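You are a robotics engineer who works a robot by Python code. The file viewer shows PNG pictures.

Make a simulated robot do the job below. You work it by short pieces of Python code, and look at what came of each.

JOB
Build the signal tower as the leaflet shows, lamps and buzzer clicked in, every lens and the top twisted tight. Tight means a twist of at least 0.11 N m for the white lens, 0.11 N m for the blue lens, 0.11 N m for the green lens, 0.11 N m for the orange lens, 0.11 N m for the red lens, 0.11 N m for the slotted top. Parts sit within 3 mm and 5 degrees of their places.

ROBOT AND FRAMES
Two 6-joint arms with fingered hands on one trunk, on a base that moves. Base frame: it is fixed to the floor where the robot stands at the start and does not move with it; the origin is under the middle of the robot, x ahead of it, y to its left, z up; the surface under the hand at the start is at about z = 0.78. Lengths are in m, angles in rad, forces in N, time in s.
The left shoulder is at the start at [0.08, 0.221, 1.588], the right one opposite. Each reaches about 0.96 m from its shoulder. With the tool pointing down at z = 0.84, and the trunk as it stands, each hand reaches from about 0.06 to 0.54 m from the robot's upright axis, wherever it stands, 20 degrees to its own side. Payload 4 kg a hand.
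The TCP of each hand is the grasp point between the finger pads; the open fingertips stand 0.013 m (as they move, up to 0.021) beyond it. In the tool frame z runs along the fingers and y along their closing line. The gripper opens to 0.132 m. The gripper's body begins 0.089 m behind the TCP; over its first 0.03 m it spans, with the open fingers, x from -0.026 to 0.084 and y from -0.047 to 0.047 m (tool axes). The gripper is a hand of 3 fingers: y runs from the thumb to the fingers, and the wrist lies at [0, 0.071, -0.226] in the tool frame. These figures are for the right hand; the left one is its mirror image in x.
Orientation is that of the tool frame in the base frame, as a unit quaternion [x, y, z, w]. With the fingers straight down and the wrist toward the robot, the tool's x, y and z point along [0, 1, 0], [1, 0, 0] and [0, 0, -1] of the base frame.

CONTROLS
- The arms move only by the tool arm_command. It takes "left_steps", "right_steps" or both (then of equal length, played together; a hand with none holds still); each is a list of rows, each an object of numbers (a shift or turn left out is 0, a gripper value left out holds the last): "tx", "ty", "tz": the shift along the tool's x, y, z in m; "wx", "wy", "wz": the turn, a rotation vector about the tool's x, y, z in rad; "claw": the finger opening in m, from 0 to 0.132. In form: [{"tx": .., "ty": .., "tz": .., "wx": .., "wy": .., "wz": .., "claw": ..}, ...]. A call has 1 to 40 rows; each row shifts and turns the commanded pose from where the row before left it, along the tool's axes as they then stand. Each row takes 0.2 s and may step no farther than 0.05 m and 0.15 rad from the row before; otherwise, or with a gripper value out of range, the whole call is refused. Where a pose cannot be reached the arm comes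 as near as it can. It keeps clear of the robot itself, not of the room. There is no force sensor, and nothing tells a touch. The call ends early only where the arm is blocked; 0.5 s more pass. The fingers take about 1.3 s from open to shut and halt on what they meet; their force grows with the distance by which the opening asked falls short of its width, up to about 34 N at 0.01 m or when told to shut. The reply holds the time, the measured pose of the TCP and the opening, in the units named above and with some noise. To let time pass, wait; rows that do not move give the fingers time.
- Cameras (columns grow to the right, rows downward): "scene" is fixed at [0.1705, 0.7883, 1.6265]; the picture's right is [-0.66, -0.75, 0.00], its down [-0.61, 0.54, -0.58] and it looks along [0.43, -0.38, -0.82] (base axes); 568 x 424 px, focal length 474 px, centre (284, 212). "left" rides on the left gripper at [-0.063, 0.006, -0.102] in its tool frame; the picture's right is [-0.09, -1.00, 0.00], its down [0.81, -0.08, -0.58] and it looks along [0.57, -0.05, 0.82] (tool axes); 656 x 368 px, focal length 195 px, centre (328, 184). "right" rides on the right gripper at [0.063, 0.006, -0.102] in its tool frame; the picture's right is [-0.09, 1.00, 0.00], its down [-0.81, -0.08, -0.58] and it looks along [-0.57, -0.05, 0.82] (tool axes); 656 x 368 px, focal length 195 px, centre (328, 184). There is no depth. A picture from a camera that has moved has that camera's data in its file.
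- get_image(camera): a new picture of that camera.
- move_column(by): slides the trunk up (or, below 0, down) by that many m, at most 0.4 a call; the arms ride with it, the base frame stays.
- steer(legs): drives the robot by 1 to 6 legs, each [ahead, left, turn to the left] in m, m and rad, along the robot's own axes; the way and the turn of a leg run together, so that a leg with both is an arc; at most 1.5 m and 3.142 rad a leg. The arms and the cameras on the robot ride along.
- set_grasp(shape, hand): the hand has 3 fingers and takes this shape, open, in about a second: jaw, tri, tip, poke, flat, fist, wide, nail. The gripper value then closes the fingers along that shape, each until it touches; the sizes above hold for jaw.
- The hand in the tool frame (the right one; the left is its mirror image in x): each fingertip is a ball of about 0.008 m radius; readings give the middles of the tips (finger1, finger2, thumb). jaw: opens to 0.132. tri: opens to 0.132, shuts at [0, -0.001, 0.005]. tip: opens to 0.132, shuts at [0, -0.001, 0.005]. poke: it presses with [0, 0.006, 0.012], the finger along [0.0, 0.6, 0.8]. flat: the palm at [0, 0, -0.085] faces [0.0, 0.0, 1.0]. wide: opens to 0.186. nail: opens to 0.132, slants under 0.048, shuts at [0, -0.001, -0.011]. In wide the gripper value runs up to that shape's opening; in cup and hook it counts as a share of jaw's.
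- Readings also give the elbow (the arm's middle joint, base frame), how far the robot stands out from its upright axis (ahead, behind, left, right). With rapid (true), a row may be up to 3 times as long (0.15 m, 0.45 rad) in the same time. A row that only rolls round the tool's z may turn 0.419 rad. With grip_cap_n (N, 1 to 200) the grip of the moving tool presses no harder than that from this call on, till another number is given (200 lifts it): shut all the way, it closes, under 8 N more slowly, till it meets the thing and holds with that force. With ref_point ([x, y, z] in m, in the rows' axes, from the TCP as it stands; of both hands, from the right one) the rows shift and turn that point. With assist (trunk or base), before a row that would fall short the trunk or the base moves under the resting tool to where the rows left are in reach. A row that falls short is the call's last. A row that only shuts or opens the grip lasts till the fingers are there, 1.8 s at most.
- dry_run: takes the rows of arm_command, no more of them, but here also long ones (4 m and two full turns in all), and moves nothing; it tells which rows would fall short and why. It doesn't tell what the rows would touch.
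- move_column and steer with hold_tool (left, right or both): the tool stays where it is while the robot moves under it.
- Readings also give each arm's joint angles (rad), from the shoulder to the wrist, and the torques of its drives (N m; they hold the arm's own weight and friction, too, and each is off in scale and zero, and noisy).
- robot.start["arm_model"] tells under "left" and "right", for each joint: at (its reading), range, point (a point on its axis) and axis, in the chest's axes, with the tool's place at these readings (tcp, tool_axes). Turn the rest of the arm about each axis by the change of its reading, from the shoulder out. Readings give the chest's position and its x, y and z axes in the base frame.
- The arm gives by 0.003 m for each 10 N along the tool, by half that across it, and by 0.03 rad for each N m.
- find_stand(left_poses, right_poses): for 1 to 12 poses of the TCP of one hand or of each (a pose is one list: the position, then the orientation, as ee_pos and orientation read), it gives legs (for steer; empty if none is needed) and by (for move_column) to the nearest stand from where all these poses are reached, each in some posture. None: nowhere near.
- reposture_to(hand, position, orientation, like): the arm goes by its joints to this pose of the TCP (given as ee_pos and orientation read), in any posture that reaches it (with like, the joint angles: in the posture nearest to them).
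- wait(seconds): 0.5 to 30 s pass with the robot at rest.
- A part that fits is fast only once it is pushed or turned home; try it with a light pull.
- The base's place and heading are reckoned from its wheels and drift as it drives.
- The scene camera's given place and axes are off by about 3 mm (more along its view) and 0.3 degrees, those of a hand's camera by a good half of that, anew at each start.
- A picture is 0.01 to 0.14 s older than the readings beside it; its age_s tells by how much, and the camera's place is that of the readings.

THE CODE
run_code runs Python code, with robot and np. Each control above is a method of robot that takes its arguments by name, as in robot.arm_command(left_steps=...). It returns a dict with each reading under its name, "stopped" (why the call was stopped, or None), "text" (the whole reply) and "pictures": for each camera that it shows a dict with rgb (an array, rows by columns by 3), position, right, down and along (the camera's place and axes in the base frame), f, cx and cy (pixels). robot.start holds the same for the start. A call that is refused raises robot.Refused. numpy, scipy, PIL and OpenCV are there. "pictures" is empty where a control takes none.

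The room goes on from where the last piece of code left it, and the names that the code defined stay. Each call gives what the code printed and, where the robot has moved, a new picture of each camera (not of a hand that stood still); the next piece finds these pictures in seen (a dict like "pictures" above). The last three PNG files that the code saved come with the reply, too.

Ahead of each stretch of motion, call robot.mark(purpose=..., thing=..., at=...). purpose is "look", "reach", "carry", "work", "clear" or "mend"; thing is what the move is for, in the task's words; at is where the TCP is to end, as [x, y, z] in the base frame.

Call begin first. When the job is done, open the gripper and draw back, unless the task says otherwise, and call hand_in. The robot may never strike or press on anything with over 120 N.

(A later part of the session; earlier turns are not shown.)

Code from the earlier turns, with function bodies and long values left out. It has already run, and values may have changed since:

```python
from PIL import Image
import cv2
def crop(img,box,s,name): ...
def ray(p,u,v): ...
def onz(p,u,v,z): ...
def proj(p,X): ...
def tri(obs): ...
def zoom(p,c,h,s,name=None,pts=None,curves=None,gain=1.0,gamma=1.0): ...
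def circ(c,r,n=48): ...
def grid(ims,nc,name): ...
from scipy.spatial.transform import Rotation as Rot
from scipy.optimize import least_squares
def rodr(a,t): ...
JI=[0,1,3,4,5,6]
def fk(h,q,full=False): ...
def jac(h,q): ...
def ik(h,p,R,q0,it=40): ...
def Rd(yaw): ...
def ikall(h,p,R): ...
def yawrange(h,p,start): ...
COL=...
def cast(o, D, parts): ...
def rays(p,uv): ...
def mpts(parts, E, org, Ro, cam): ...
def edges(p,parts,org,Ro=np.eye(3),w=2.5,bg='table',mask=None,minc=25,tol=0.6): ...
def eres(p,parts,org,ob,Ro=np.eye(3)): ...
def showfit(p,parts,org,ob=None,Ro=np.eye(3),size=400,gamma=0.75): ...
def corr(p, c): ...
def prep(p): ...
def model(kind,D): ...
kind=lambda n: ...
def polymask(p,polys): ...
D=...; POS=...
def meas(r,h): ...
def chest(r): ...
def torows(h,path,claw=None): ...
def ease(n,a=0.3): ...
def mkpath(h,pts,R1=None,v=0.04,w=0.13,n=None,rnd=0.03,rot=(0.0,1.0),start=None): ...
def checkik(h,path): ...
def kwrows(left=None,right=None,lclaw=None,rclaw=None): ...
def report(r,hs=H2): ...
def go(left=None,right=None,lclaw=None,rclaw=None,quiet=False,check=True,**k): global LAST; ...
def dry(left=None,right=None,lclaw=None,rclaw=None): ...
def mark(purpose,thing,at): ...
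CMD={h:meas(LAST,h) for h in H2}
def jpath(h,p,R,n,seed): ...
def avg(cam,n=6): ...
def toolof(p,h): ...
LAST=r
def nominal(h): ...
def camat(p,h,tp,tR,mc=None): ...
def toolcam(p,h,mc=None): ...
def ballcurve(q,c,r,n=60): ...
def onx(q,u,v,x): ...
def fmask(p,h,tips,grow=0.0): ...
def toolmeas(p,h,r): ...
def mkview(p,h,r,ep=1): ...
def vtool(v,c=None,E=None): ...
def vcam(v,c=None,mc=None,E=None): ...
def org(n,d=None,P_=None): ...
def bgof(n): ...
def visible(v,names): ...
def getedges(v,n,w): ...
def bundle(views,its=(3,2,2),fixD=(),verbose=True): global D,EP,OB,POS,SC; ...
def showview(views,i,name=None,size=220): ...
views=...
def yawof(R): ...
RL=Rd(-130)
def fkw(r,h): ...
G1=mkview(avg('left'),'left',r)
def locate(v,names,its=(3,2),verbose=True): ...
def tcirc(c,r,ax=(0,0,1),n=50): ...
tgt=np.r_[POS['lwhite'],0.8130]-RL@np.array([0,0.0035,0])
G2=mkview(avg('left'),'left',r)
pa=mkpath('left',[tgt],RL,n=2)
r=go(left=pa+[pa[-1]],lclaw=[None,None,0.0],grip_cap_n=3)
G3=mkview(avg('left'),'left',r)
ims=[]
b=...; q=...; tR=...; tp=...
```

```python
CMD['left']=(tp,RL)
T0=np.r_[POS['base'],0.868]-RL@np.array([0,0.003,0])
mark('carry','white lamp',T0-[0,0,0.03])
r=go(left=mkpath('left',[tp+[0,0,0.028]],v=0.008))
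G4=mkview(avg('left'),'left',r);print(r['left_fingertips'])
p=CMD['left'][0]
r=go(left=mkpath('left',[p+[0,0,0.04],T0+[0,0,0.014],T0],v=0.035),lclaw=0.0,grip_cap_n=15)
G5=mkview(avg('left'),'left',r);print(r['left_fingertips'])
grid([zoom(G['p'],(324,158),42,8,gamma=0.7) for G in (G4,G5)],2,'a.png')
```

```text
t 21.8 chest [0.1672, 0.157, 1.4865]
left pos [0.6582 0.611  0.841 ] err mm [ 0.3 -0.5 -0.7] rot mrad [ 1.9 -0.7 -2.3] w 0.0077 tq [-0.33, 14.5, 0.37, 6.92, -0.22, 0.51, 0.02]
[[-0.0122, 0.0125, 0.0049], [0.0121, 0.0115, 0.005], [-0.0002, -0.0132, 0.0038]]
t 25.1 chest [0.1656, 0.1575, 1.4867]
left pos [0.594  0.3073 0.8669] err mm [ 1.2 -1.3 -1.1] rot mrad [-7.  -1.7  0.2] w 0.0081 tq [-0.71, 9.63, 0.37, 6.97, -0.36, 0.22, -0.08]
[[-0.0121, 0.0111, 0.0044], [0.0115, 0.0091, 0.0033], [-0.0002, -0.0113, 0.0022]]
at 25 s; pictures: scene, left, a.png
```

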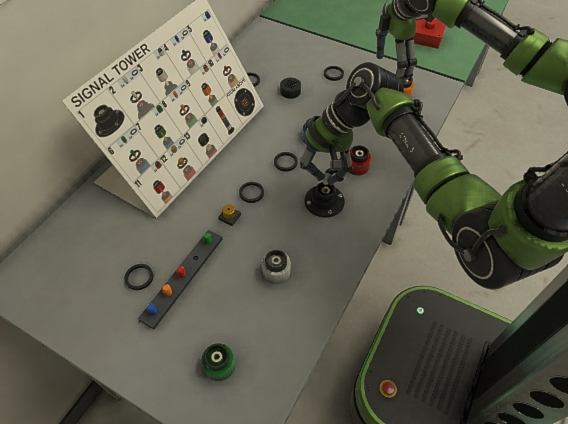

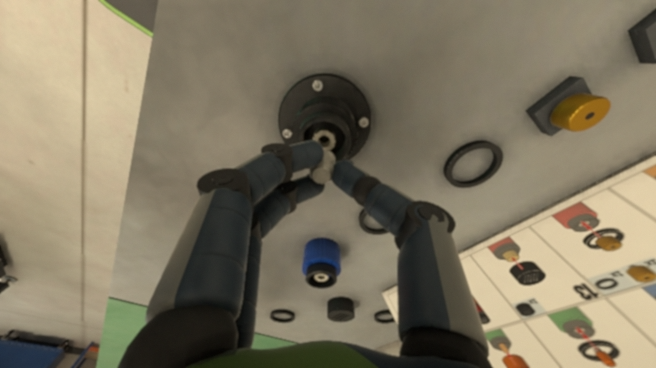

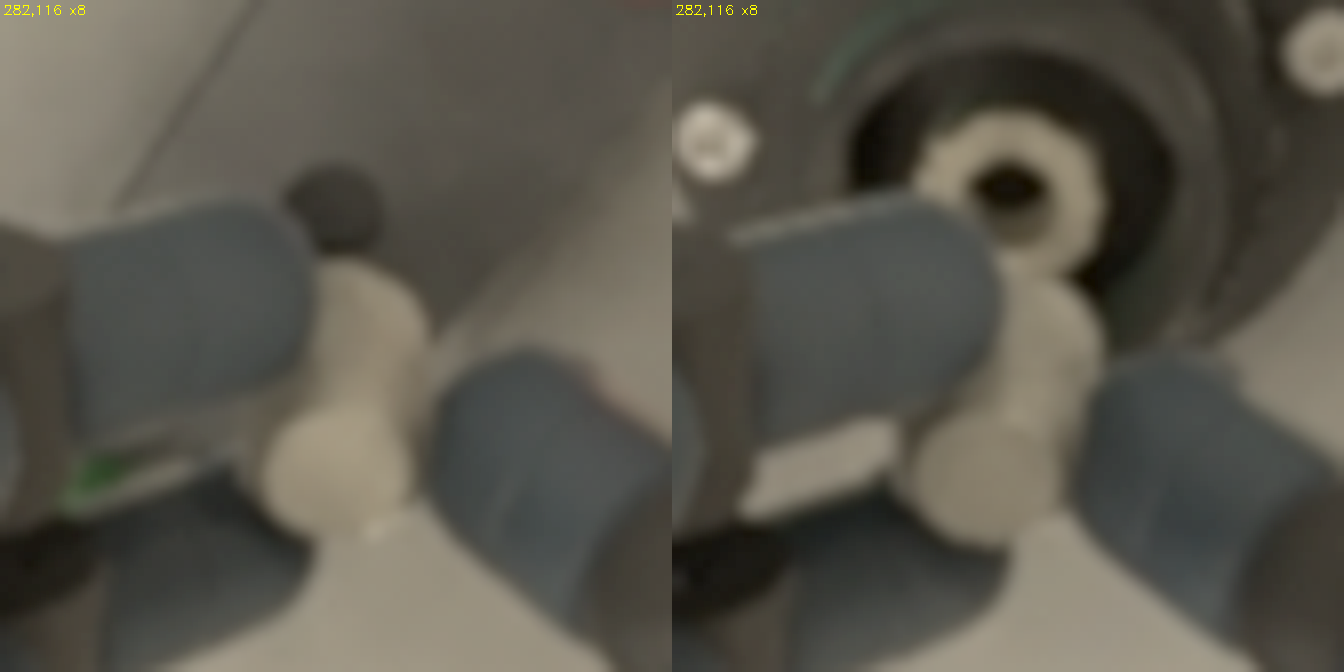

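```python
for k in ('lwhite','lblue','lgreen','lred','lorange'): COL[k+'T']=tuple(np.array(COL[k])*1.3+5)
D.update(Rp=0.008,Hk=0.015,Hp=0.015,Hc=0.003,Rc=0.0053,Hkz=0.015)
def lampparts(k,D,z0=0.):
    h=z0+D['Hp'];return [(0,D['Rp'],z0,h,k),(0,D['Rc'],h,h+D['Hc']-1e-4,k),(0,D['Rc'],h+D['Hc']-1e-4,h+D['Hc'],k+'T')]
def model(kind,D):
    def neck(h,m): return [(D['Rni'],D['Rn'],h,h+D['Hn'],'black'),(D['Rsi'],D['Rs'],h,h+D['Hs'],'sock')]
    if kind=='ring': return [(D['Rri'],D['Rro'],0,D['Hr'],'black')]
    if kind=='base': return [(0,D['Rf'],0,D['Hf'],'black'),(0,D['Rb'],D['Hf'],D['Hb'],'black')]+neck(D['Hb'],'black')
    if kind=='top': return [(0,D['Rt'],0,D['Ht'],'black')]
    if kind=='buz': return [(0,D['Rz'],D['Hkz'],D['Hkz']+D['Hz'],'gold')]
    if kind[0]=='l': return lampparts(kind,D,D['Hk'])
    return [(0,D['Rl'],0,D['Hl'],kind)]+neck(D['Hl'],kind)
G2['objs']=['lwhite','lred','lorange','white','r1','base']
tp,tR=locate(G5,['base','r2','buz','blue','top','r5','r4']);print((tp-CMD['left'][0])*1e3,Rot.from_matrix(tR@CMD['left'][1].T).as_rotvec()*1e3)
G5['p']['mask']|=polymask(G5['p'],[[(305,150),(335,146),(340,190),(305,190)]])
views+= [G2,G5]
bundle(views,its=(2.5,2,2))
grid(showview(views,len(views)-2,size=330)+showview(views,len(views)-1,size=330),4,'a.png')
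```

```text
locate [-0.1  0.  -0.2 -1.1 -0.2 -0.3] {'base': 97, 'r2': 173, 'buz': 36, 'blue': 159, 'top': 64, 'r5': 84, 'r4': 0} med 0.14
[ 1.16056198 -0.64656813 -0.59637285] [-6.99725536 -1.4417623  -0.25448449]
med 0.27631279291665267 8793
MC [-1.4 -0.3  0.4  1.2 -0.5  0.3 -0.5  0.6 -0.2 -0.2  0.4 -4.2] 
sd [0.5 0.5 1.  0.7 0.9 1.  0.7 0.6 1.  0.9 0.9 1.1]
SC [-1.4  0.6 -0.6  5.7 -8.6  2.1] EP [-1.1  0.3  0.5]
{'zt': 780.6, 'Rl': 27.5, 'Hl': 35.5, 'Rn': 21.3, 'Rni': 17.9, 'Hn': 12.8, 'Rs': 8.9, 'Rsi': 5.1, 'Hs': 10.3, 'Rro': 28.0, 'Rri': 22.0, 'Hr': 6.0, 'Rf': 44.6, 'Hf': 3.8, 'Rb': 27.5, 'Hb': 29.6, 'Rt': 27.8, 'Ht': 24.4, 'Rp': 8.0, 'Hp': 16.1, 'Hk': 14.5, 'Rz': 13.3, 'Hz': 14.5, 'Hc': 3.6, 'Rc': 5.6, 'Hkz': 12.9}
{'base': [0.5909, 0.3065], 'red': [0.613, 0.1774], 'blue': [0.7478, 0.1907], 'orange': [0.7127, -0.0966], 'r4': [0.6996, 0.0017], 'r3': [0.7346, 0.2949], 'r2': [0.7173, 0.4135], 'r1': [0.7007, 0.7171], 'buz': [0.6976, 0.4917], 'white': [0.5281, 0.5026], 'green': [0.4525, 0.7022], 'top': [0.9155, 0.1171], 'r5': [0.8899, -0.0205], 'r6': [1.0232, 0.1711], 'lgreen': [0.6707, 0.5662], 'lwhite': [0.6562, 0.609], 'lred': [0.6419, 0.6512], 'lorange': [0.6271, 0.6937], 'lblue': [0.6127, 0.7366]}
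scene [0. 0. 0. 0. 0. 0.]
left [ 0.  -0.3  0.4  0.2 -0.3 -0.1]
right [-0.1 -0.  -0.7  0.4  0.7  0.3]
left [ 0.2  0.1  0.5  0.4 -0.4 -0. ]
right [-0.1  0.2  0.   0.1  0.   0.1]
left [ 0.1  1.  -0.8  0.7 -0.4 -0.1]
right [-0.1  0.4  1.2  0.8 -0.2 -0.7]
left [ 0.4 -0.1  0.  -0.7 -0.4  0.7]
right [ 0.  -0.3 -0.6 -0.3  0.5  0.6]
left [-0.3 -0.1  0.1  0.2  0.7 -0.6]
left [-0.  -1.  -0.2 -0.1  0.3  0.2]
left [-0.1  0.1  0.  -0.4 -0.1 -0. ]
at 25 s; pictures: a.png
```

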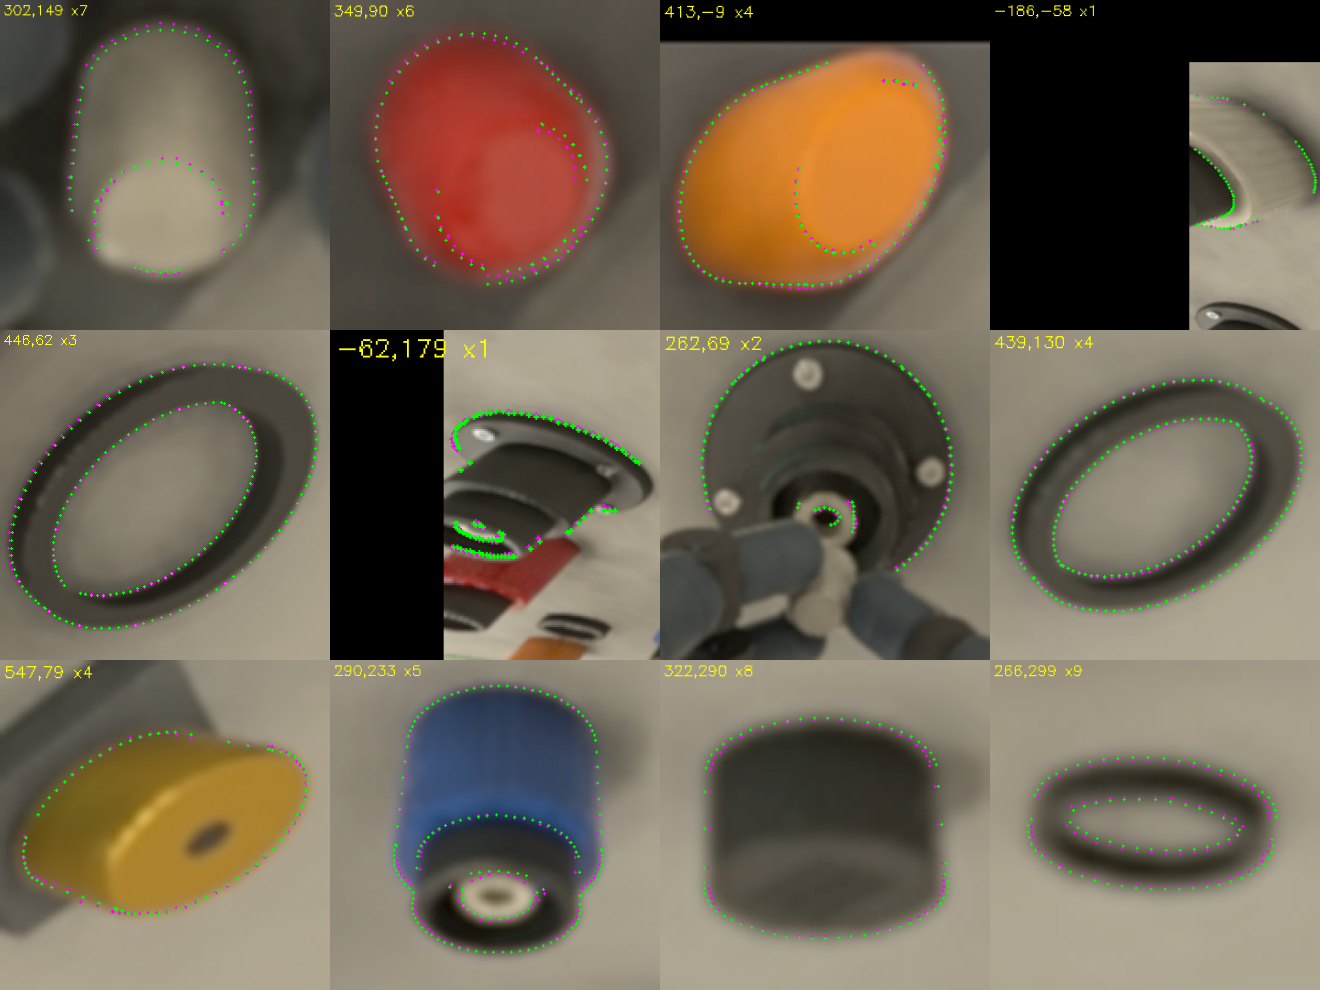

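```python
lib4=r'''
FLIP=np.diag([1.,-1,-1])
def tightmask(v,which=(0,1,2),r0=0.0085,r1=0.011):
    q=toolcam(v['p'],v['h']);m=np.zeros(q['rgb'].shape[:2],np.uint8)
    for i in which:
        T=v['tips'][i];s=np.sign(T[1]);K=np.array([T[0],s*(0.046+0.26*abs(T[1])),-0.042]);J=T*0.5+K*0.5+[0,s*0.002,0.003]
        for (a,ra),(b,rb) in (((T,r0),(J,r1)),((J,r1),(K,0.014))):
            u=np.vstack([proj(q,ballcurve(q,a,ra,20)),proj(q,ballcurve(q,b,rb,20))]);cv2.fillConvexPoly(m,cv2.convexHull(u.round().astype(np.int32)),1)
    return m>0
def hR(x): return Rot.from_rotvec([x[3],x[4],0]).as_matrix()@FLIP
def inhand(v,parts,x0,sg,bg,mask=None,its=(3,2.5,2,1.5),extra=None,name='a.png',size=700):
    # x: origin (3) in tool frame, tilt about tool x,y
    q=toolcam(v['p'],v['h']);q['mask']=mask;x0=np.array(x0,float);x=x0.copy();sg=np.array(sg)
    for w in its:
        ob=edges(q,parts,x[:3],hR(x),w=w,bg=bg)
        f=lambda x:np.r_[(x-x0)/sg*0.5,eres(q,parts,x[:3],ob,hR(x))*0.7,extra(x) if extra else []]
        s=least_squares(f,x,x_scale=sg,loss='cauchy',f_scale=0.5);x=s.x
    sd=np.sqrt(np.diag(np.linalg.inv(s.jac.T@s.jac)))*0.5
    print('inhand mm',(x[:3]*1e3).round(1),'tilt deg',np.degrees(x[3:]).round(1),'sd',(sd[:3]*1e3).round(1),np.degrees(sd[3:]).round(1),'n',len(ob[0]),'med',np.median(np.abs(s.fun[5:])).round(2))
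    a=showfit(q,parts,x[:3],ob,hR(x),size=size)
    if name:Image.fromarray(a).save(name)
    return x,a
def circum(tips):
    P=np.array(tips)[:,:2];A=2*(P[1:]-P[0]);c=np.linalg.solve(A,(P[1:]**2).sum(1)-(P[0]**2).sum());return c,np.linalg.norm(P[0]-c)
'''
exec(lib4)
COL['grey']=(62,64,62)
ims=[]
for G,z in ((G3,0.0186),(G4,0.0186),(G5,0.0174)):
    print(circum(G['tips']))
    x,a=inhand(G,lampparts('lwhite',D),[0,0.002,z,0,0],[.002,.002,.0005,.1,.1],'grey',tightmask(G,(0,2)),size=450);ims.append(a)
    ax=hR(x)[:,2];print('axis',ax.round(3),'at grip',((x[:3]+ax*0.013)*1e3).round(1),'stem tip',((x[:3]-ax*0.011)*1e3).round(1))
grid(ims,3,'a.png')
tp,tR=vtool(G5);q=vcam(G5);zs=D['zt']+D['Hb']+D['Hs']
print(tp,tR.T@(np.r_[POS['base'],zs]-tp)*1e3,zs)
zoom(q,(324,142),26,16,'b.png',curves=[circ(np.r_[POS['base'],zs],.005),circ(np.r_[POS['base'],zs],.009),circ(np.r_[POS['base'],zs+D['Hn']-D['Hs']],.018)],gamma=0.6);
```

```text
(array([-0.0004477,  0.0023359]), np.float64(0.01553787350388271))
inhand mm [-0.9  2.7 17.1] tilt deg [-1.7  1. ] sd [0.6 0.3 0.8] [0.8 0.8] n 113 med 0.16
axis [-0.017 -0.03  -0.999] at grip [-1.1  2.3  4.1] stem tip [-0.7  3.  28.1]
(array([-0.0004477,  0.0023359]), np.float64(0.01553787350388271))
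inhand mm [-0.9  2.7 18.5] tilt deg [-2.1 -1. ] sd [0.4 0.3 0.5] [0.9 0.9] n 93 med 0.17
axis [ 0.017 -0.037 -0.999] at grip [-0.7  2.2  5.5] stem tip [-1.1  3.1 29.5]
(array([-0.00092937,  0.00267346]), np.float64(0.013992483223275124))
inhand mm [-0.1  2.2 17.2] tilt deg [4.1 1.6] sd [0.7 0.4 0.5] [1.  1.4] n 81 med 0.2
axis [-0.027  0.072 -0.997] at grip [-0.4  3.1  4.3] stem tip [ 0.2  1.4 28.2]
[0.5939729  0.30809499 0.86761117] [-1.61899751  3.00437537 47.07167926] 0.820544367067388
at 25 s; pictures: a.png, b.png
```

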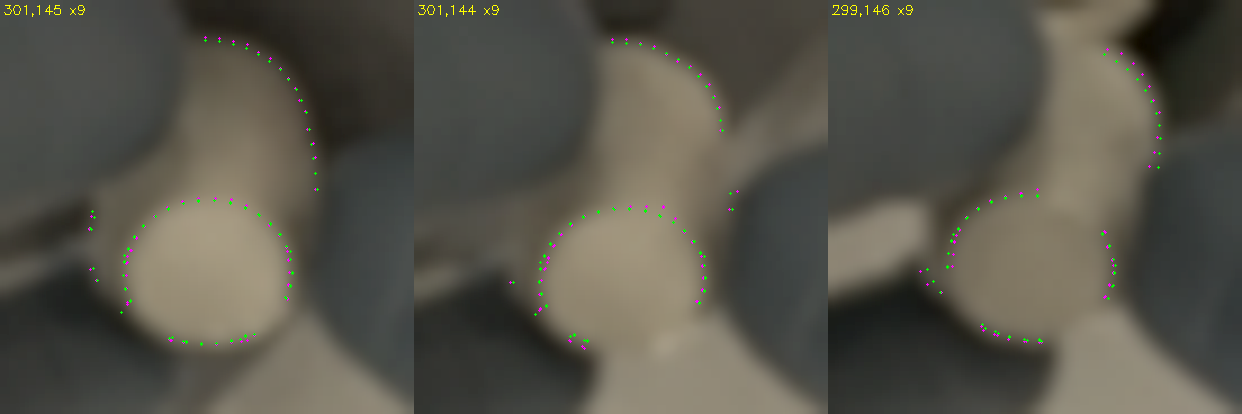

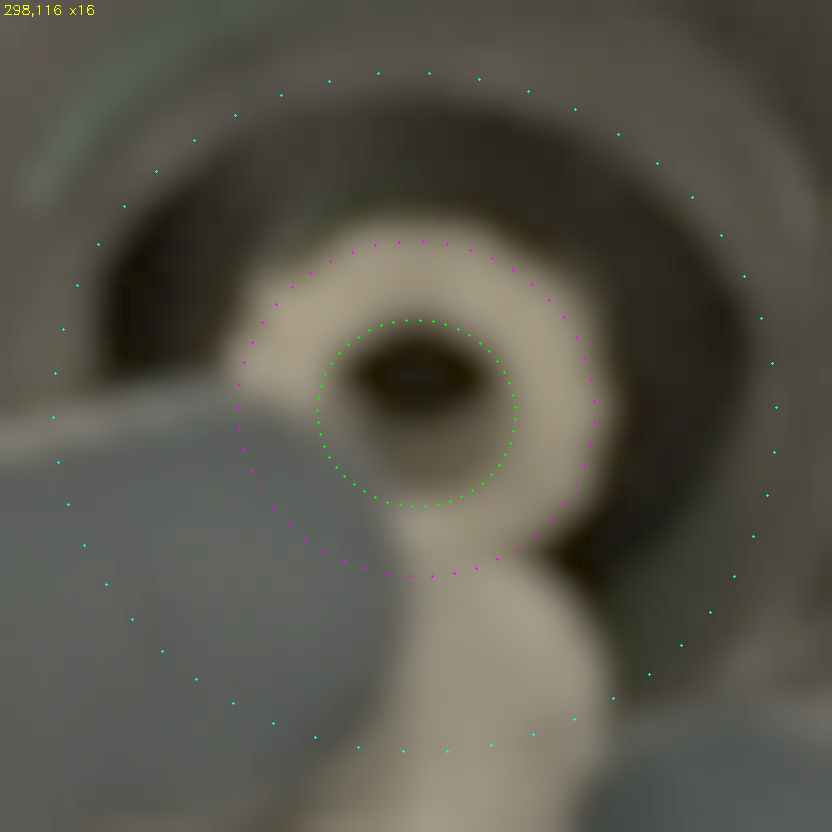

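```python
def aim(x,target,yaw):
    # hand pose that puts the held part's origin at target with its axis upright
    ax=hR(x)[:,2];Rb=Rd(yaw);want=np.array([0,0,-1.]);k=np.cross(ax,want);an=np.arcsin(np.linalg.norm(k))
    R=Rb@(Rot.from_rotvec(k/np.linalg.norm(k)*an).as_matrix() if an>1e-9 else np.eye(3))
    return np.array(target)-R@x[:3],R
CMD['left']=(tp,tR)
XL=np.r_[-0.0004,0.0020,0.0172,np.radians(4.0),np.radians(1.0)]
p1,R1=aim(XL,np.r_[POS['base'],zs+0.015],-130)
print((R1@hR(XL))[:,2])
r=go(left=mkpath('left',[p1],R1,n=5))
G6=mkview(avg('left'),'left',r);G6['p']['mask']|=polymask(G6['p'],[[(305,146),(335,142),(340,190),(305,190)]])
tp,tR=locate(G6,['base','r2','buz','blue','top','r5']);print((tp-p1)*1e3,Rot.from_matrix(tR@R1.T).as_rotvec()*1e3)
x,a=inhand(G6,lampparts('lwhite',D),XL,[.001,.001,.0005,.05,.05],'grey',tightmask(G6,(0,2)),size=450)
print('bottom off',(tp+tR@XL[:3]-np.r_[POS['base'],zs])*1e3,(tR@hR(XL))[:,2])
q=vcam(G6);b=zoom(q,(324,155),36,10,curves=[circ(np.r_[POS['base'],zs],.0047),circ(np.r_[POS['base'],zs],.0095)],gamma=0.6)
grid([a,b],2,'a.png')
```

```text
[0. 0. 1.]
t 26.6 chest [0.1657, 0.1574, 1.4867]
left pos [0.5944 0.3081 0.8525] err mm [ 0.9 -0.4 -0.1] rot mrad [ 1.6 -0.7  5.9] w 0.0081 tq [-1.01, 11.52, -0.17, 6.99, -0.5, 0.01, -0.15]
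locate [-0.3 -0.1  0.4 -0.8  2.4  0.6] {'base': 76, 'r2': 181, 'buz': 56, 'blue': 159, 'top': 32, 'r5': 24} med 0.12
[-0.17053592 -0.00423146  0.396759  ] [1.62937661 1.81065513 7.15569126]
inhand mm [-0.3  2.5 17. ] tilt deg [3.2 1.3] sd [0.6 0.3 0.5] [0.9 1.3] n 79 med 0.19
bottom off [-0.18706669  0.00489857 15.39821288] [ 0.00181647 -0.00162288  0.99999703]
at 27 s; pictures: scene, left, a.png
```

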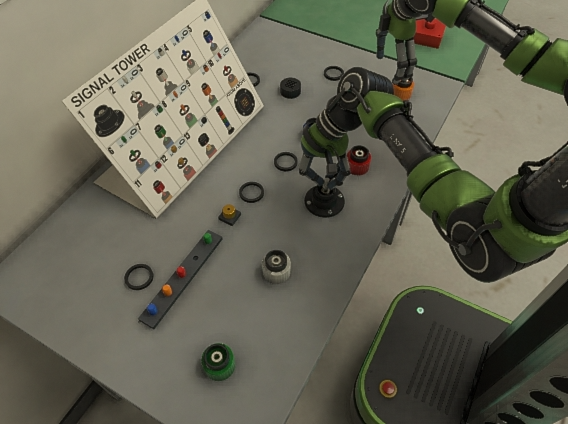

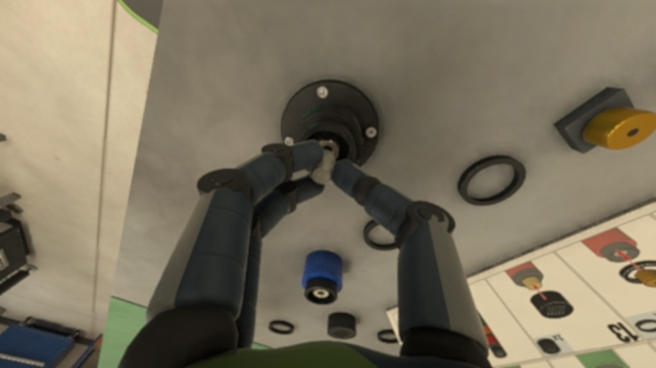

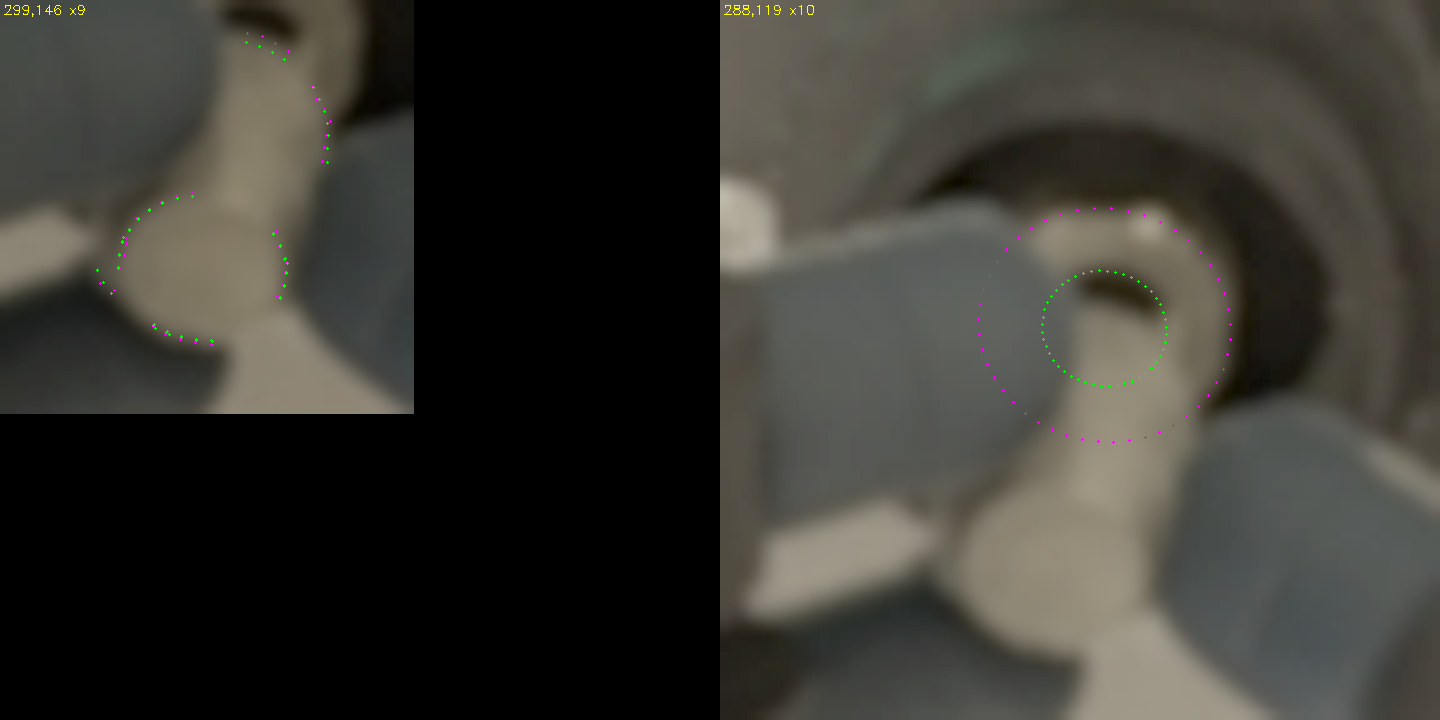

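```python
def force(r,h,ref):
    q=np.array(r[h+'_joint angles']);J=jac(h,q);dt=(np.array(r[h+'_joint torques'])-np.array(ref[h+'_joint torques']))[JI]
    return dt.round(2),(J[2]@(dt*WJ**2)/np.sum((J[2]*WJ)**2)).round(1)
WJ=1/np.array([.5,.7,.4,.15,.15,.08])
REF=LAST
mark('work','white lamp',p1-[0,0,0.016])
def lookL(tag):
    G=mkview(avg('left'),'left',LAST);G['p']['mask']|=polymask(G['p'],[[(305,146),(337,142),(342,190),(305,190)]])
    tp,tR=locate(G,['base','r2','buz','blue','top','r5'],verbose=False)
    x,a=inhand(G,lampparts('lwhite',D),XL,[.001,.001,.002,.05,.05],'grey',tightmask(G,(0,2)),size=450)
    print(tag,'hand err',((tp-CMD['left'][0])*1e3).round(1),'bottom off',((tp+tR@x[:3]-np.r_[POS['base'],zs])*1e3).round(1),'tips',LAST['left_fingertips'],force(LAST,'left',REF))
    return G,zoom(G['p'],(324,160),36,9,gamma=0.6)
r=go(left=mkpath('left',[p1-[0,0,0.0115]],n=6))
G7,a=lookL('in')
grid([a],1,'a.png')
```

```text
t 28.2 chest [0.1656, 0.1574, 1.4867]
left pos [0.5934 0.3079 0.8409] err mm [-0.1 -0.6 -0.2] rot mrad [ 6.  -0.2  3.8] w 0.0086 tq [-0.36, 11.05, -0.3, 6.33, -0.5, 0.17, -0.06]
inhand mm [-0.5  2.  16.6] tilt deg [2.8 1. ] sd [0.8 0.4 0.9] [1.  1.2] n 80 med 0.12
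in hand err [0.3 0.9 0.1] bottom off [0.3 1.  4.2] tips [[-0.0115, 0.0113, 0.0031], [0.0115, 0.0091, 0.0033], [-0.0002, -0.0113, 0.0022]] (array([ 0.65, -0.47, -0.66,  0.  ,  0.16,  0.09]), np.float64(-1.4))
at 28 s; pictures: scene, left, a.png
```

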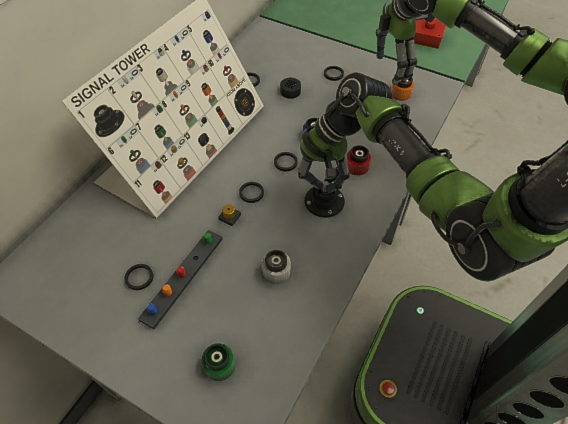

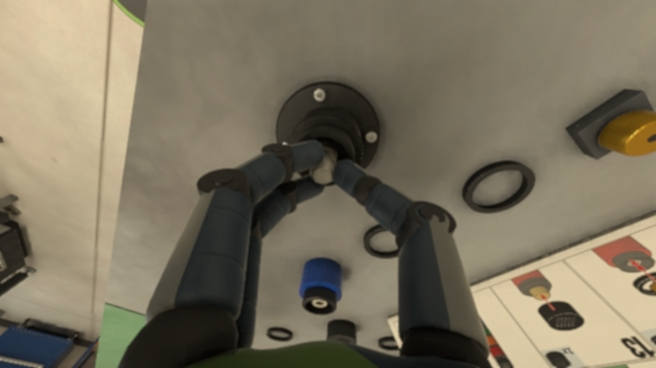

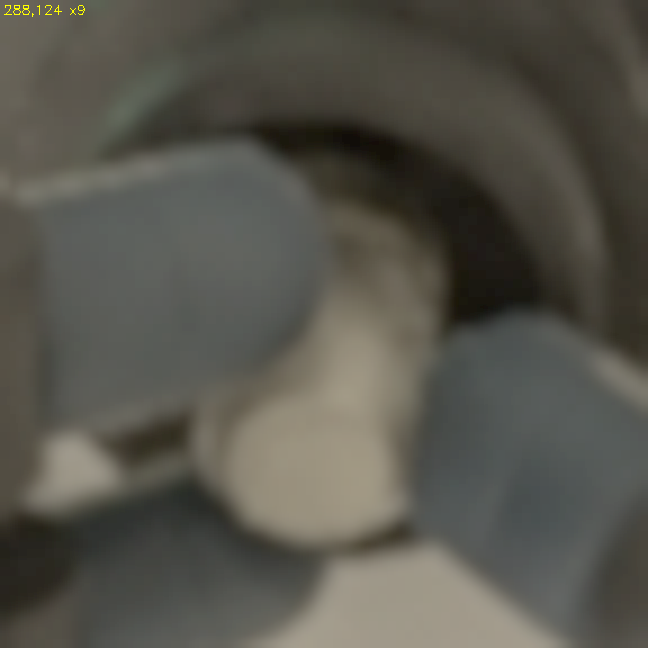

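```python
p=CMD['left'][0]
r=go(left=mkpath('left',[p-[0,0,0.0085]],n=5))
G8,a=lookL('press')
grid([a],1,'a.png')
```

```text
t 29.3 chest [0.1639, 0.1568, 1.4886]
left pos [0.5946 0.3084 0.8383] err mm [ 1.1 -0.1  5.7] rot mrad [ 2.8 -3.2  5.9] w 0.0083 tq [-0.29, 7.63, 0.23, 3.48, 0.17, 0.77, 0.19]
inhand mm [ 0.1  2.2 16.2] tilt deg [4.7 1.7] sd [1.  0.5 1. ] [1.5 1.3] n 89 med 0.13
press hand err [0.3 0.7 5.1] bottom off [0.7 0.3 1.2] tips [[-0.0115, 0.0113, 0.0031], [0.0124, 0.0079, 0.0036], [0.0001, -0.0105, 0.003]] (array([ 0.72, -3.89, -3.51,  0.67,  0.76,  0.34]), np.float64(-9.5))
at 29 s; pictures: scene, left, a.png
```

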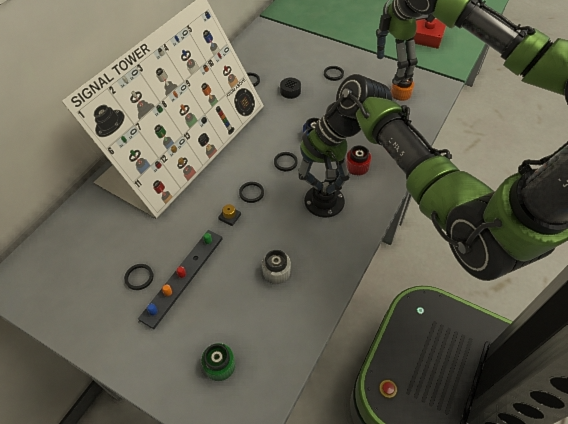

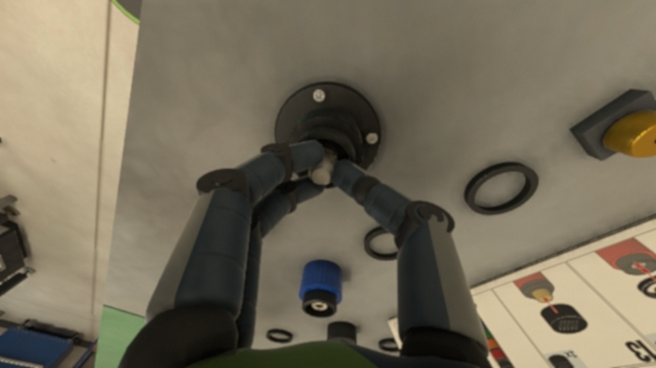

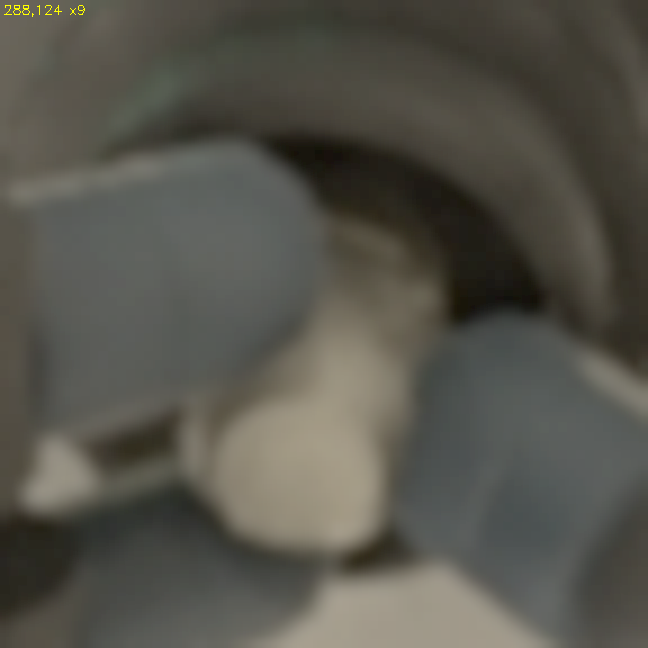

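```python
p=CMD['left'][0]
r=go(left=mkpath('left',[p-[0,0,0.004]],n=3))
G9,a=lookL('press2')
r=go(left=mkpath('left',[p+[0,0,0.007]],n=5))
G10,b=lookL('pull')
grid([a,b],2,'a.png')
```

```text
t 30.2 chest [0.1644, 0.1568, 1.4869]
left pos [0.5942 0.3086 0.8351] err mm [0.7 0.1 6.5] rot mrad [ 2.8 -3.2  5.9] w 0.0094 tq [-0.91, 5.06, 0.03, 1.13, 0.98, 0.8, 0.39]
inhand mm [ 0.4  2.8 15.5] tilt deg [3.9 2.4] sd [1.4 0.6 1.4] [1.6 1.8] n 83 med 0.11
press2 hand err [0.6 0.9 7.9] bottom off [ 0.8 -0.2  0.5] tips [[-0.0115, 0.0113, 0.0031], [0.0124, 0.0079, 0.0036], [0.0001, -0.0108, 0.0024]] (array([ 0.1 , -6.46, -5.86,  1.48,  0.79,  0.54]), np.float64(-16.6))
t 31.7 chest [0.1665, 0.1572, 1.4876]
left pos [0.5942 0.3088 0.8376] err mm [ 0.7  0.3 -2. ] rot mrad [4.1 0.5 3.9] w 0.0074 tq [-1.41, 10.84, -0.12, 7.72, -0.55, -0.22, -0.01]
inhand mm [-0.8  2.2 15.2] tilt deg [4.4 2.8] sd [1.1 0.6 1.3] [1.7 1.4] n 67 med 0.13
pull hand err [ 0.3  0.8 -1. ] bottom off [-0.   1.1  3. ] tips [[-0.0114, 0.0106, 0.0054], [0.0118, 0.0083, 0.0055], [0.0002, -0.0101, 0.0025]] (array([-0.4 , -0.68,  0.73, -0.05, -0.23,  0.14]), np.float64(0.7))
at 32 s; pictures: scene, a.png
```

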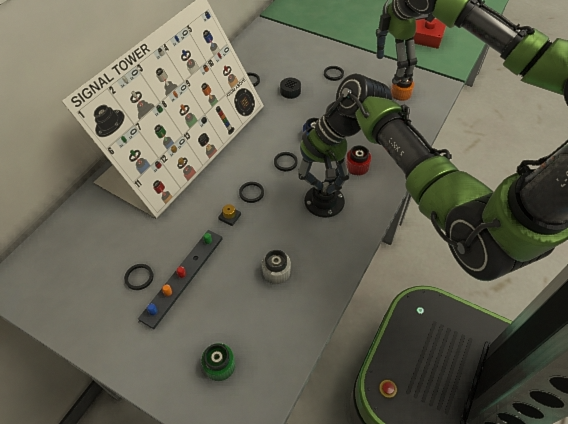

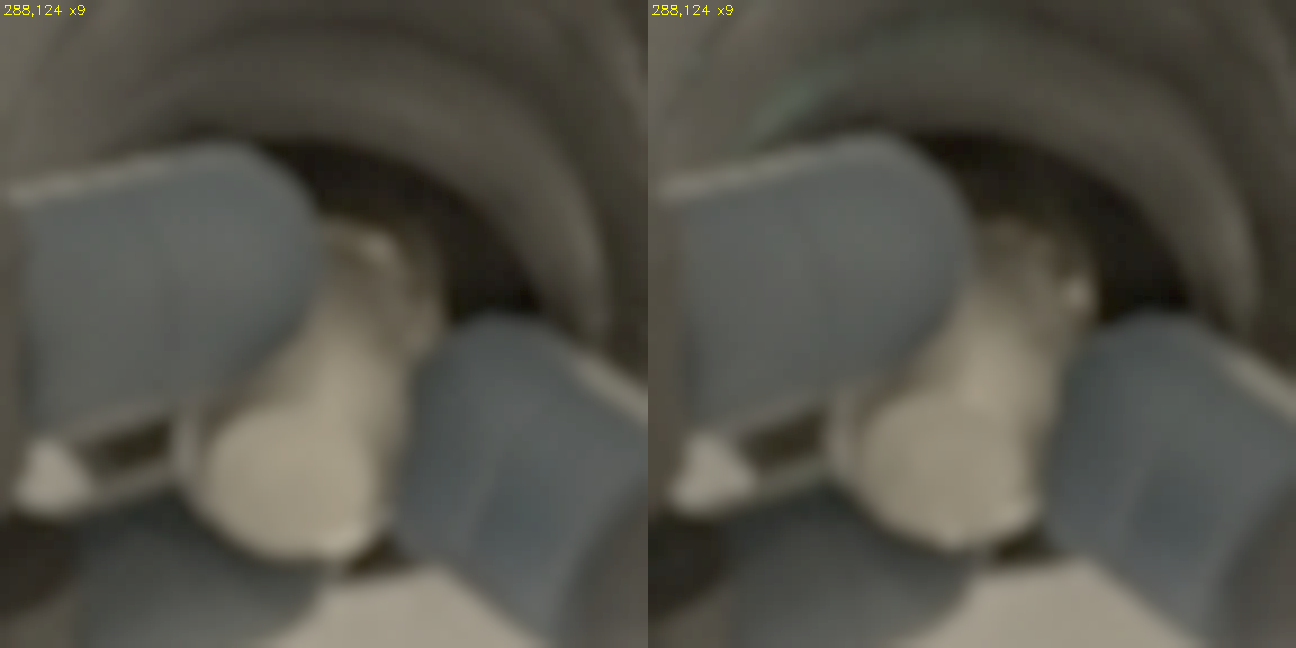

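```python
p=CMD['left'][0]
r=go(left=mkpath('left',[p+[0,0,0.003]],n=2))
G11,c=lookL('pull2')
for G in (G6,G7,G8,G9,G10,G11): print(vtool(G)[0].round(4),G['tips'][:,2])
grid([b,c],2,'a.png')
```

```text
t 32.6 chest [0.1665, 0.1576, 1.4884]
left pos [0.5938 0.3082 0.8433] err mm [ 0.3 -0.3  0.7] rot mrad [ 3.4 -1.4  3.9] w 0.0068 tq [-0.58, 11.33, 0.06, 6.59, -0.35, 0.01, -0.08]
inhand mm [-1.1  2.5 15.3] tilt deg [3.9 2.1] sd [0.8 0.4 1. ] [1.2 1. ] n 80 med 0.14
pull2 hand err [-0.3  0.6  0.9] bottom off [-1.   0.7  7.8] tips [[-0.0114, 0.0106, 0.0054], [0.0118, 0.0083, 0.0055], [0.0002, -0.0101, 0.0025]] (array([ 0.43, -0.19, -0.4 ,  0.15,  0.  ,  0.07]), np.float64(-1.1))
[0.5933 0.3085 0.853 ] [0.0044 0.0033 0.0022]
[0.5937 0.3094 0.8412] [0.0031 0.0033 0.0022]
[0.5938 0.3092 0.8377] [0.0031 0.0036 0.003 ]
[0.594  0.3094 0.8364] [0.0031 0.0036 0.0024]
[0.5938 0.3094 0.8386] [0.0054 0.0055 0.0025]
[0.5932 0.3091 0.8435] [0.0054 0.0055 0.0025]
at 33 s; pictures: scene, left, a.png
```

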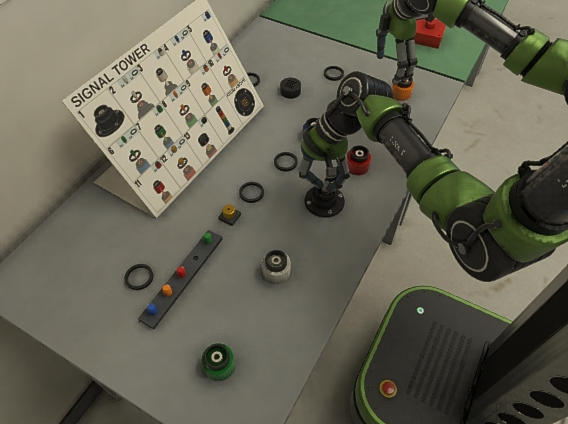

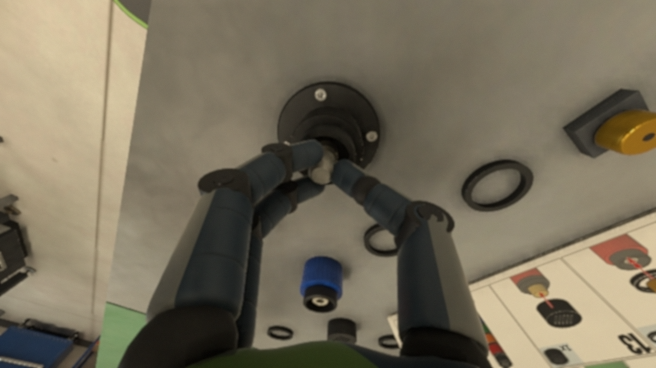

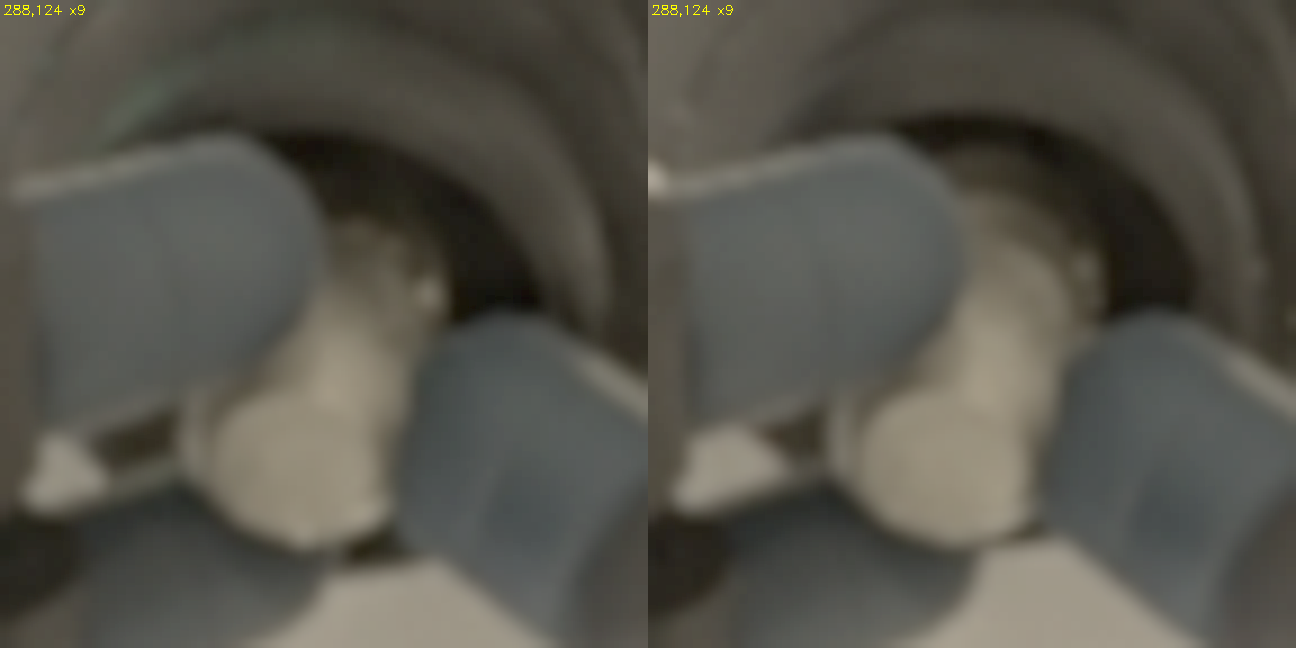

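```python
def toplamp(G,ref):
    a=ref['p']['rgb'][165:190,306:336].astype(np.float32).mean(2);b=G['p']['rgb'].astype(np.float32).mean(2)
    M=np.array([[1,0,306],[0,1,165]],np.float32)
    try: cc,M=cv2.findTransformECC(a,b,M,cv2.MOTION_TRANSLATION,(3,50,1e-4),None,1)
    except Exception as e: return None
    return (M[:,2]-[306,165]).round(2)
def step(dz,n=2):
    p=CMD['left'][0];r=go(left=mkpath('left',[p+[0,0,dz]],n=n),quiet=True)
    G=mkview(avg('left'),'left',LAST);G['p']['mask']|=polymask(G['p'],[[(305,146),(337,142),(342,190),(305,190)]])
    tp,tR=locate(G,['base','r2','buz','blue','top','r5'],verbose=False)
    print('cmd %.1f act %.1f defl %.1f'%(CMD['left'][0][2]*1e3,tp[2]*1e3,(tp[2]-CMD['left'][0][2])*1e3),(tp[:2]*1e3).round(1),toplamp(G,G11),force(LAST,'left',REF));return G
mark('work','white lamp',CMD['left'][0]-[0,0,0.01])
GS=[step(-0.0045,3)]
for i in range(5):GS.append(step(-0.002))
```

```text
cmd 838.1 act 839.2 defl 1.2 [594.4 309.4] [-0.03  0.68] (array([ 0.78, -0.46, -0.82,  0.02,  0.34,  0.21]), np.float64(-1.6))
cmd 836.1 act 838.6 defl 2.5 [594.1 309.4] [-0.25  0.99] (array([ 0.27, -2.4 , -1.29,  0.34,  0.47,  0.34]), np.float64(-4.3))
cmd 834.1 act 837.9 defl 3.8 [593.9 309.3] [-0.22  1.39] (array([-0.13, -2.63, -2.59,  0.57,  0.4 ,  0.33]), np.float64(-7.1))
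cmd 832.1 act 837.6 defl 5.5 [594.  309.4] [-0.28  1.48] (array([-0.23, -3.71, -3.69,  0.68,  0.56,  0.31]), np.float64(-9.8))
cmd 830.1 act 837.1 defl 7.1 [594.1 309.4] [-0.39  1.9 ] (array([ 0.33, -4.41, -4.95,  1.01,  0.73,  0.48]), np.float64(-12.9))
cmd 828.1 act 836.6 defl 8.6 [594.2 309.6] [-0.89  2.33] (array([-0.21, -6.05, -6.44,  1.11,  0.9 ,  0.5 ]), np.float64(-16.7))
at 36 s; pictures: scene, left
```

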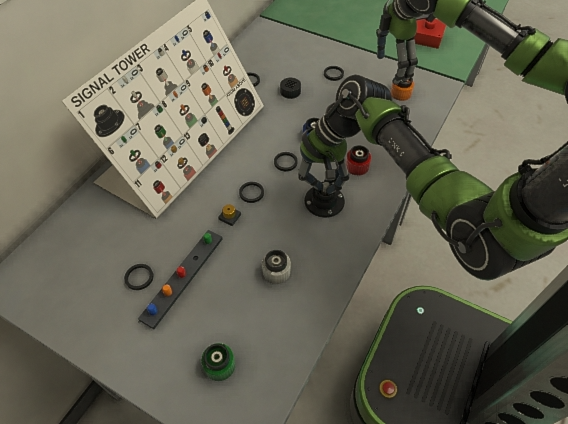

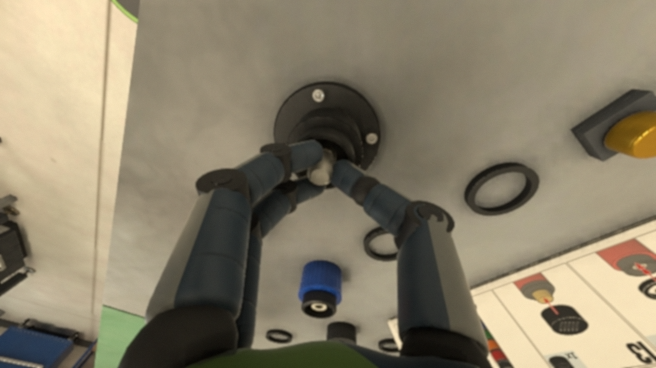

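```python
GS.append(step(-0.005,3))
for nm,G in zip('G4 G5 G6 G7 G8 G9 G10 G11 s0 s1 s2 s3 s4 s5 s6'.split(),[G4,G5,G6,G7,G8,G9,G10,G11]+GS):
    sh=toplamp(G,G11);tp,tR=vtool(G)
    print(nm,sh,(tp*1e3).round(1),'lamp z %.1f'%(tp[2]*1e3+sh[1]/1.07), (Rot.from_matrix(tR@R1.T).as_rotvec()*1e3).round(1))
grid([zoom(G['p'],(324,160),36,9,gamma=0.6) for G in (GS[0],GS[-1])],2,'a.png')
```

```text
cmd 823.1 act 836.0 defl 12.9 [594.4 309.9] [-1.26  2.97] (array([ 0.4 , -9.52, -8.28,  1.9 ,  1.27,  0.68]), np.float64(-23.3))
G4 [ 2.42 -1.28] [657.1 611.3 841.6] lamp z 840.4 [ 43.  -58.8  -1.7]
G5 [ 0.82 -0.19] [594.  308.1 867.6] lamp z 867.4 [ 36.  -59.5   0.2]
G6 [ 0.81 -0.1 ] [593.3 308.5 853. ] lamp z 852.9 [1.6 1.8 7.2]
G7 [1.29 0.3 ] [593.7 309.4 841.2] lamp z 841.4 [2.9 2.2 5.6]
G8 [0.06 1.6 ] [593.8 309.2 837.7] lamp z 839.2 [3.6 0.1 4.6]
G9 [-0.44  2.51] [594.  309.4 836.4] lamp z 838.8 [ 3.5 -2.8  4.5]
G10 [0.07 0.92] [593.8 309.4 838.6] lamp z 839.4 [3.7 1.9 5.1]
G11 [0. 0.] [593.2 309.1 843.5] lamp z 843.5 [3.7 0.8 5.4]
s0 [-0.03  0.68] [594.4 309.4 839.2] lamp z 839.9 [3.1 1.7 5.1]
s1 [-0.25  0.99] [594.1 309.4 838.6] lamp z 839.5 [3.  1.7 5.4]
s2 [-0.22  1.39] [593.9 309.3 837.9] lamp z 839.2 [3.4 1.4 5.1]
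s3 [-0.28  1.48] [594.  309.4 837.6] lamp z 838.9 [3.4 0.8 4.9]
s4 [-0.39  1.9 ] [594.1 309.4 837.1] lamp z 838.9 [3.4 0.3 4.8]
s5 [-0.89  2.33] [594.2 309.6 836.6] lamp z 838.8 [2.1 0.4 4.8]
s6 [-1.26  2.97] [594.4 309.9 836. ] lamp z 838.7 [ 0.9 -2.5  3.6]
at 37 s; pictures: scene, a.png
```

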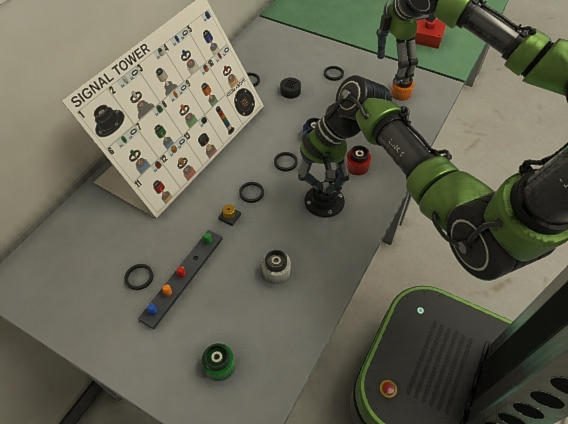

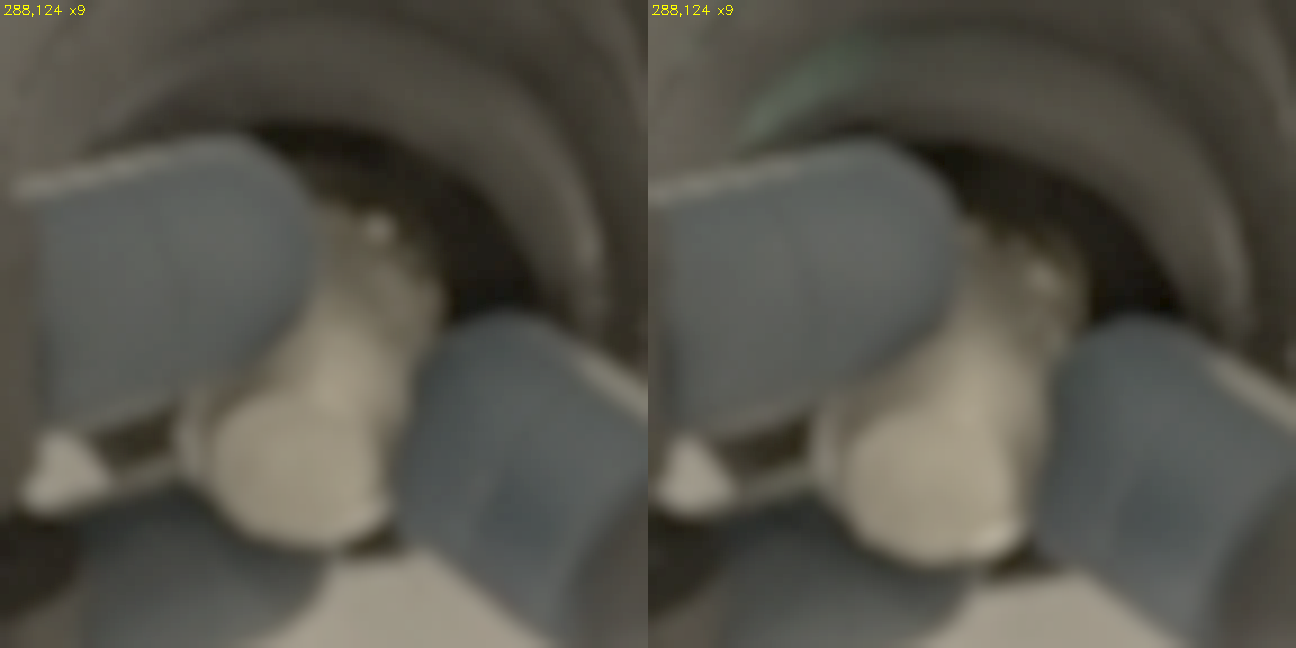

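```python
GU=[step(0.8375-CMD['left'][0][2],5)]
for i in range(3):
    GU.append(step(0.0012))
    if vtool(GU[-1])[0][2]>0.8405:break
for G in GU:
    sh=toplamp(G,G11);tp,tR=vtool(G);print(sh,'lamp z %.1f'%(tp[2]*1e3+sh[1]/1.07))
```

```text
cmd 837.5 act 837.6 defl 0.1 [594.2 309.7] [-0.74  1.41] (array([-0.18, -1.18, -0.14, -0.05,  0.11,  0.2 ]), np.float64(-0.9))
cmd 838.7 act 838.0 defl -0.7 [594.  309.5] [-0.53  1.16] (array([-0.14, -0.54,  1.13,  0.06, -0.23,  0.01]), np.float64(1.3))
cmd 839.9 act 838.3 defl -1.6 [593.8 309.4] [-0.12  1.  ] (array([-0.14,  0.14,  1.81,  0.  , -0.41, -0.04]), np.float64(3.0))
cmd 841.1 act 841.0 defl -0.1 [594.2 309.9] [-0.13  0.61] (array([ 0.76, -0.94,  0.84,  0.02,  0.04, -0.01]), np.float64(0.8))
[-0.74  1.41] lamp z 839.0
[-0.53  1.16] lamp z 839.1
[-0.12  1.  ] lamp z 839.2
[-0.13  0.61] lamp z 841.6
at 41 s; pictures: scene, left
```

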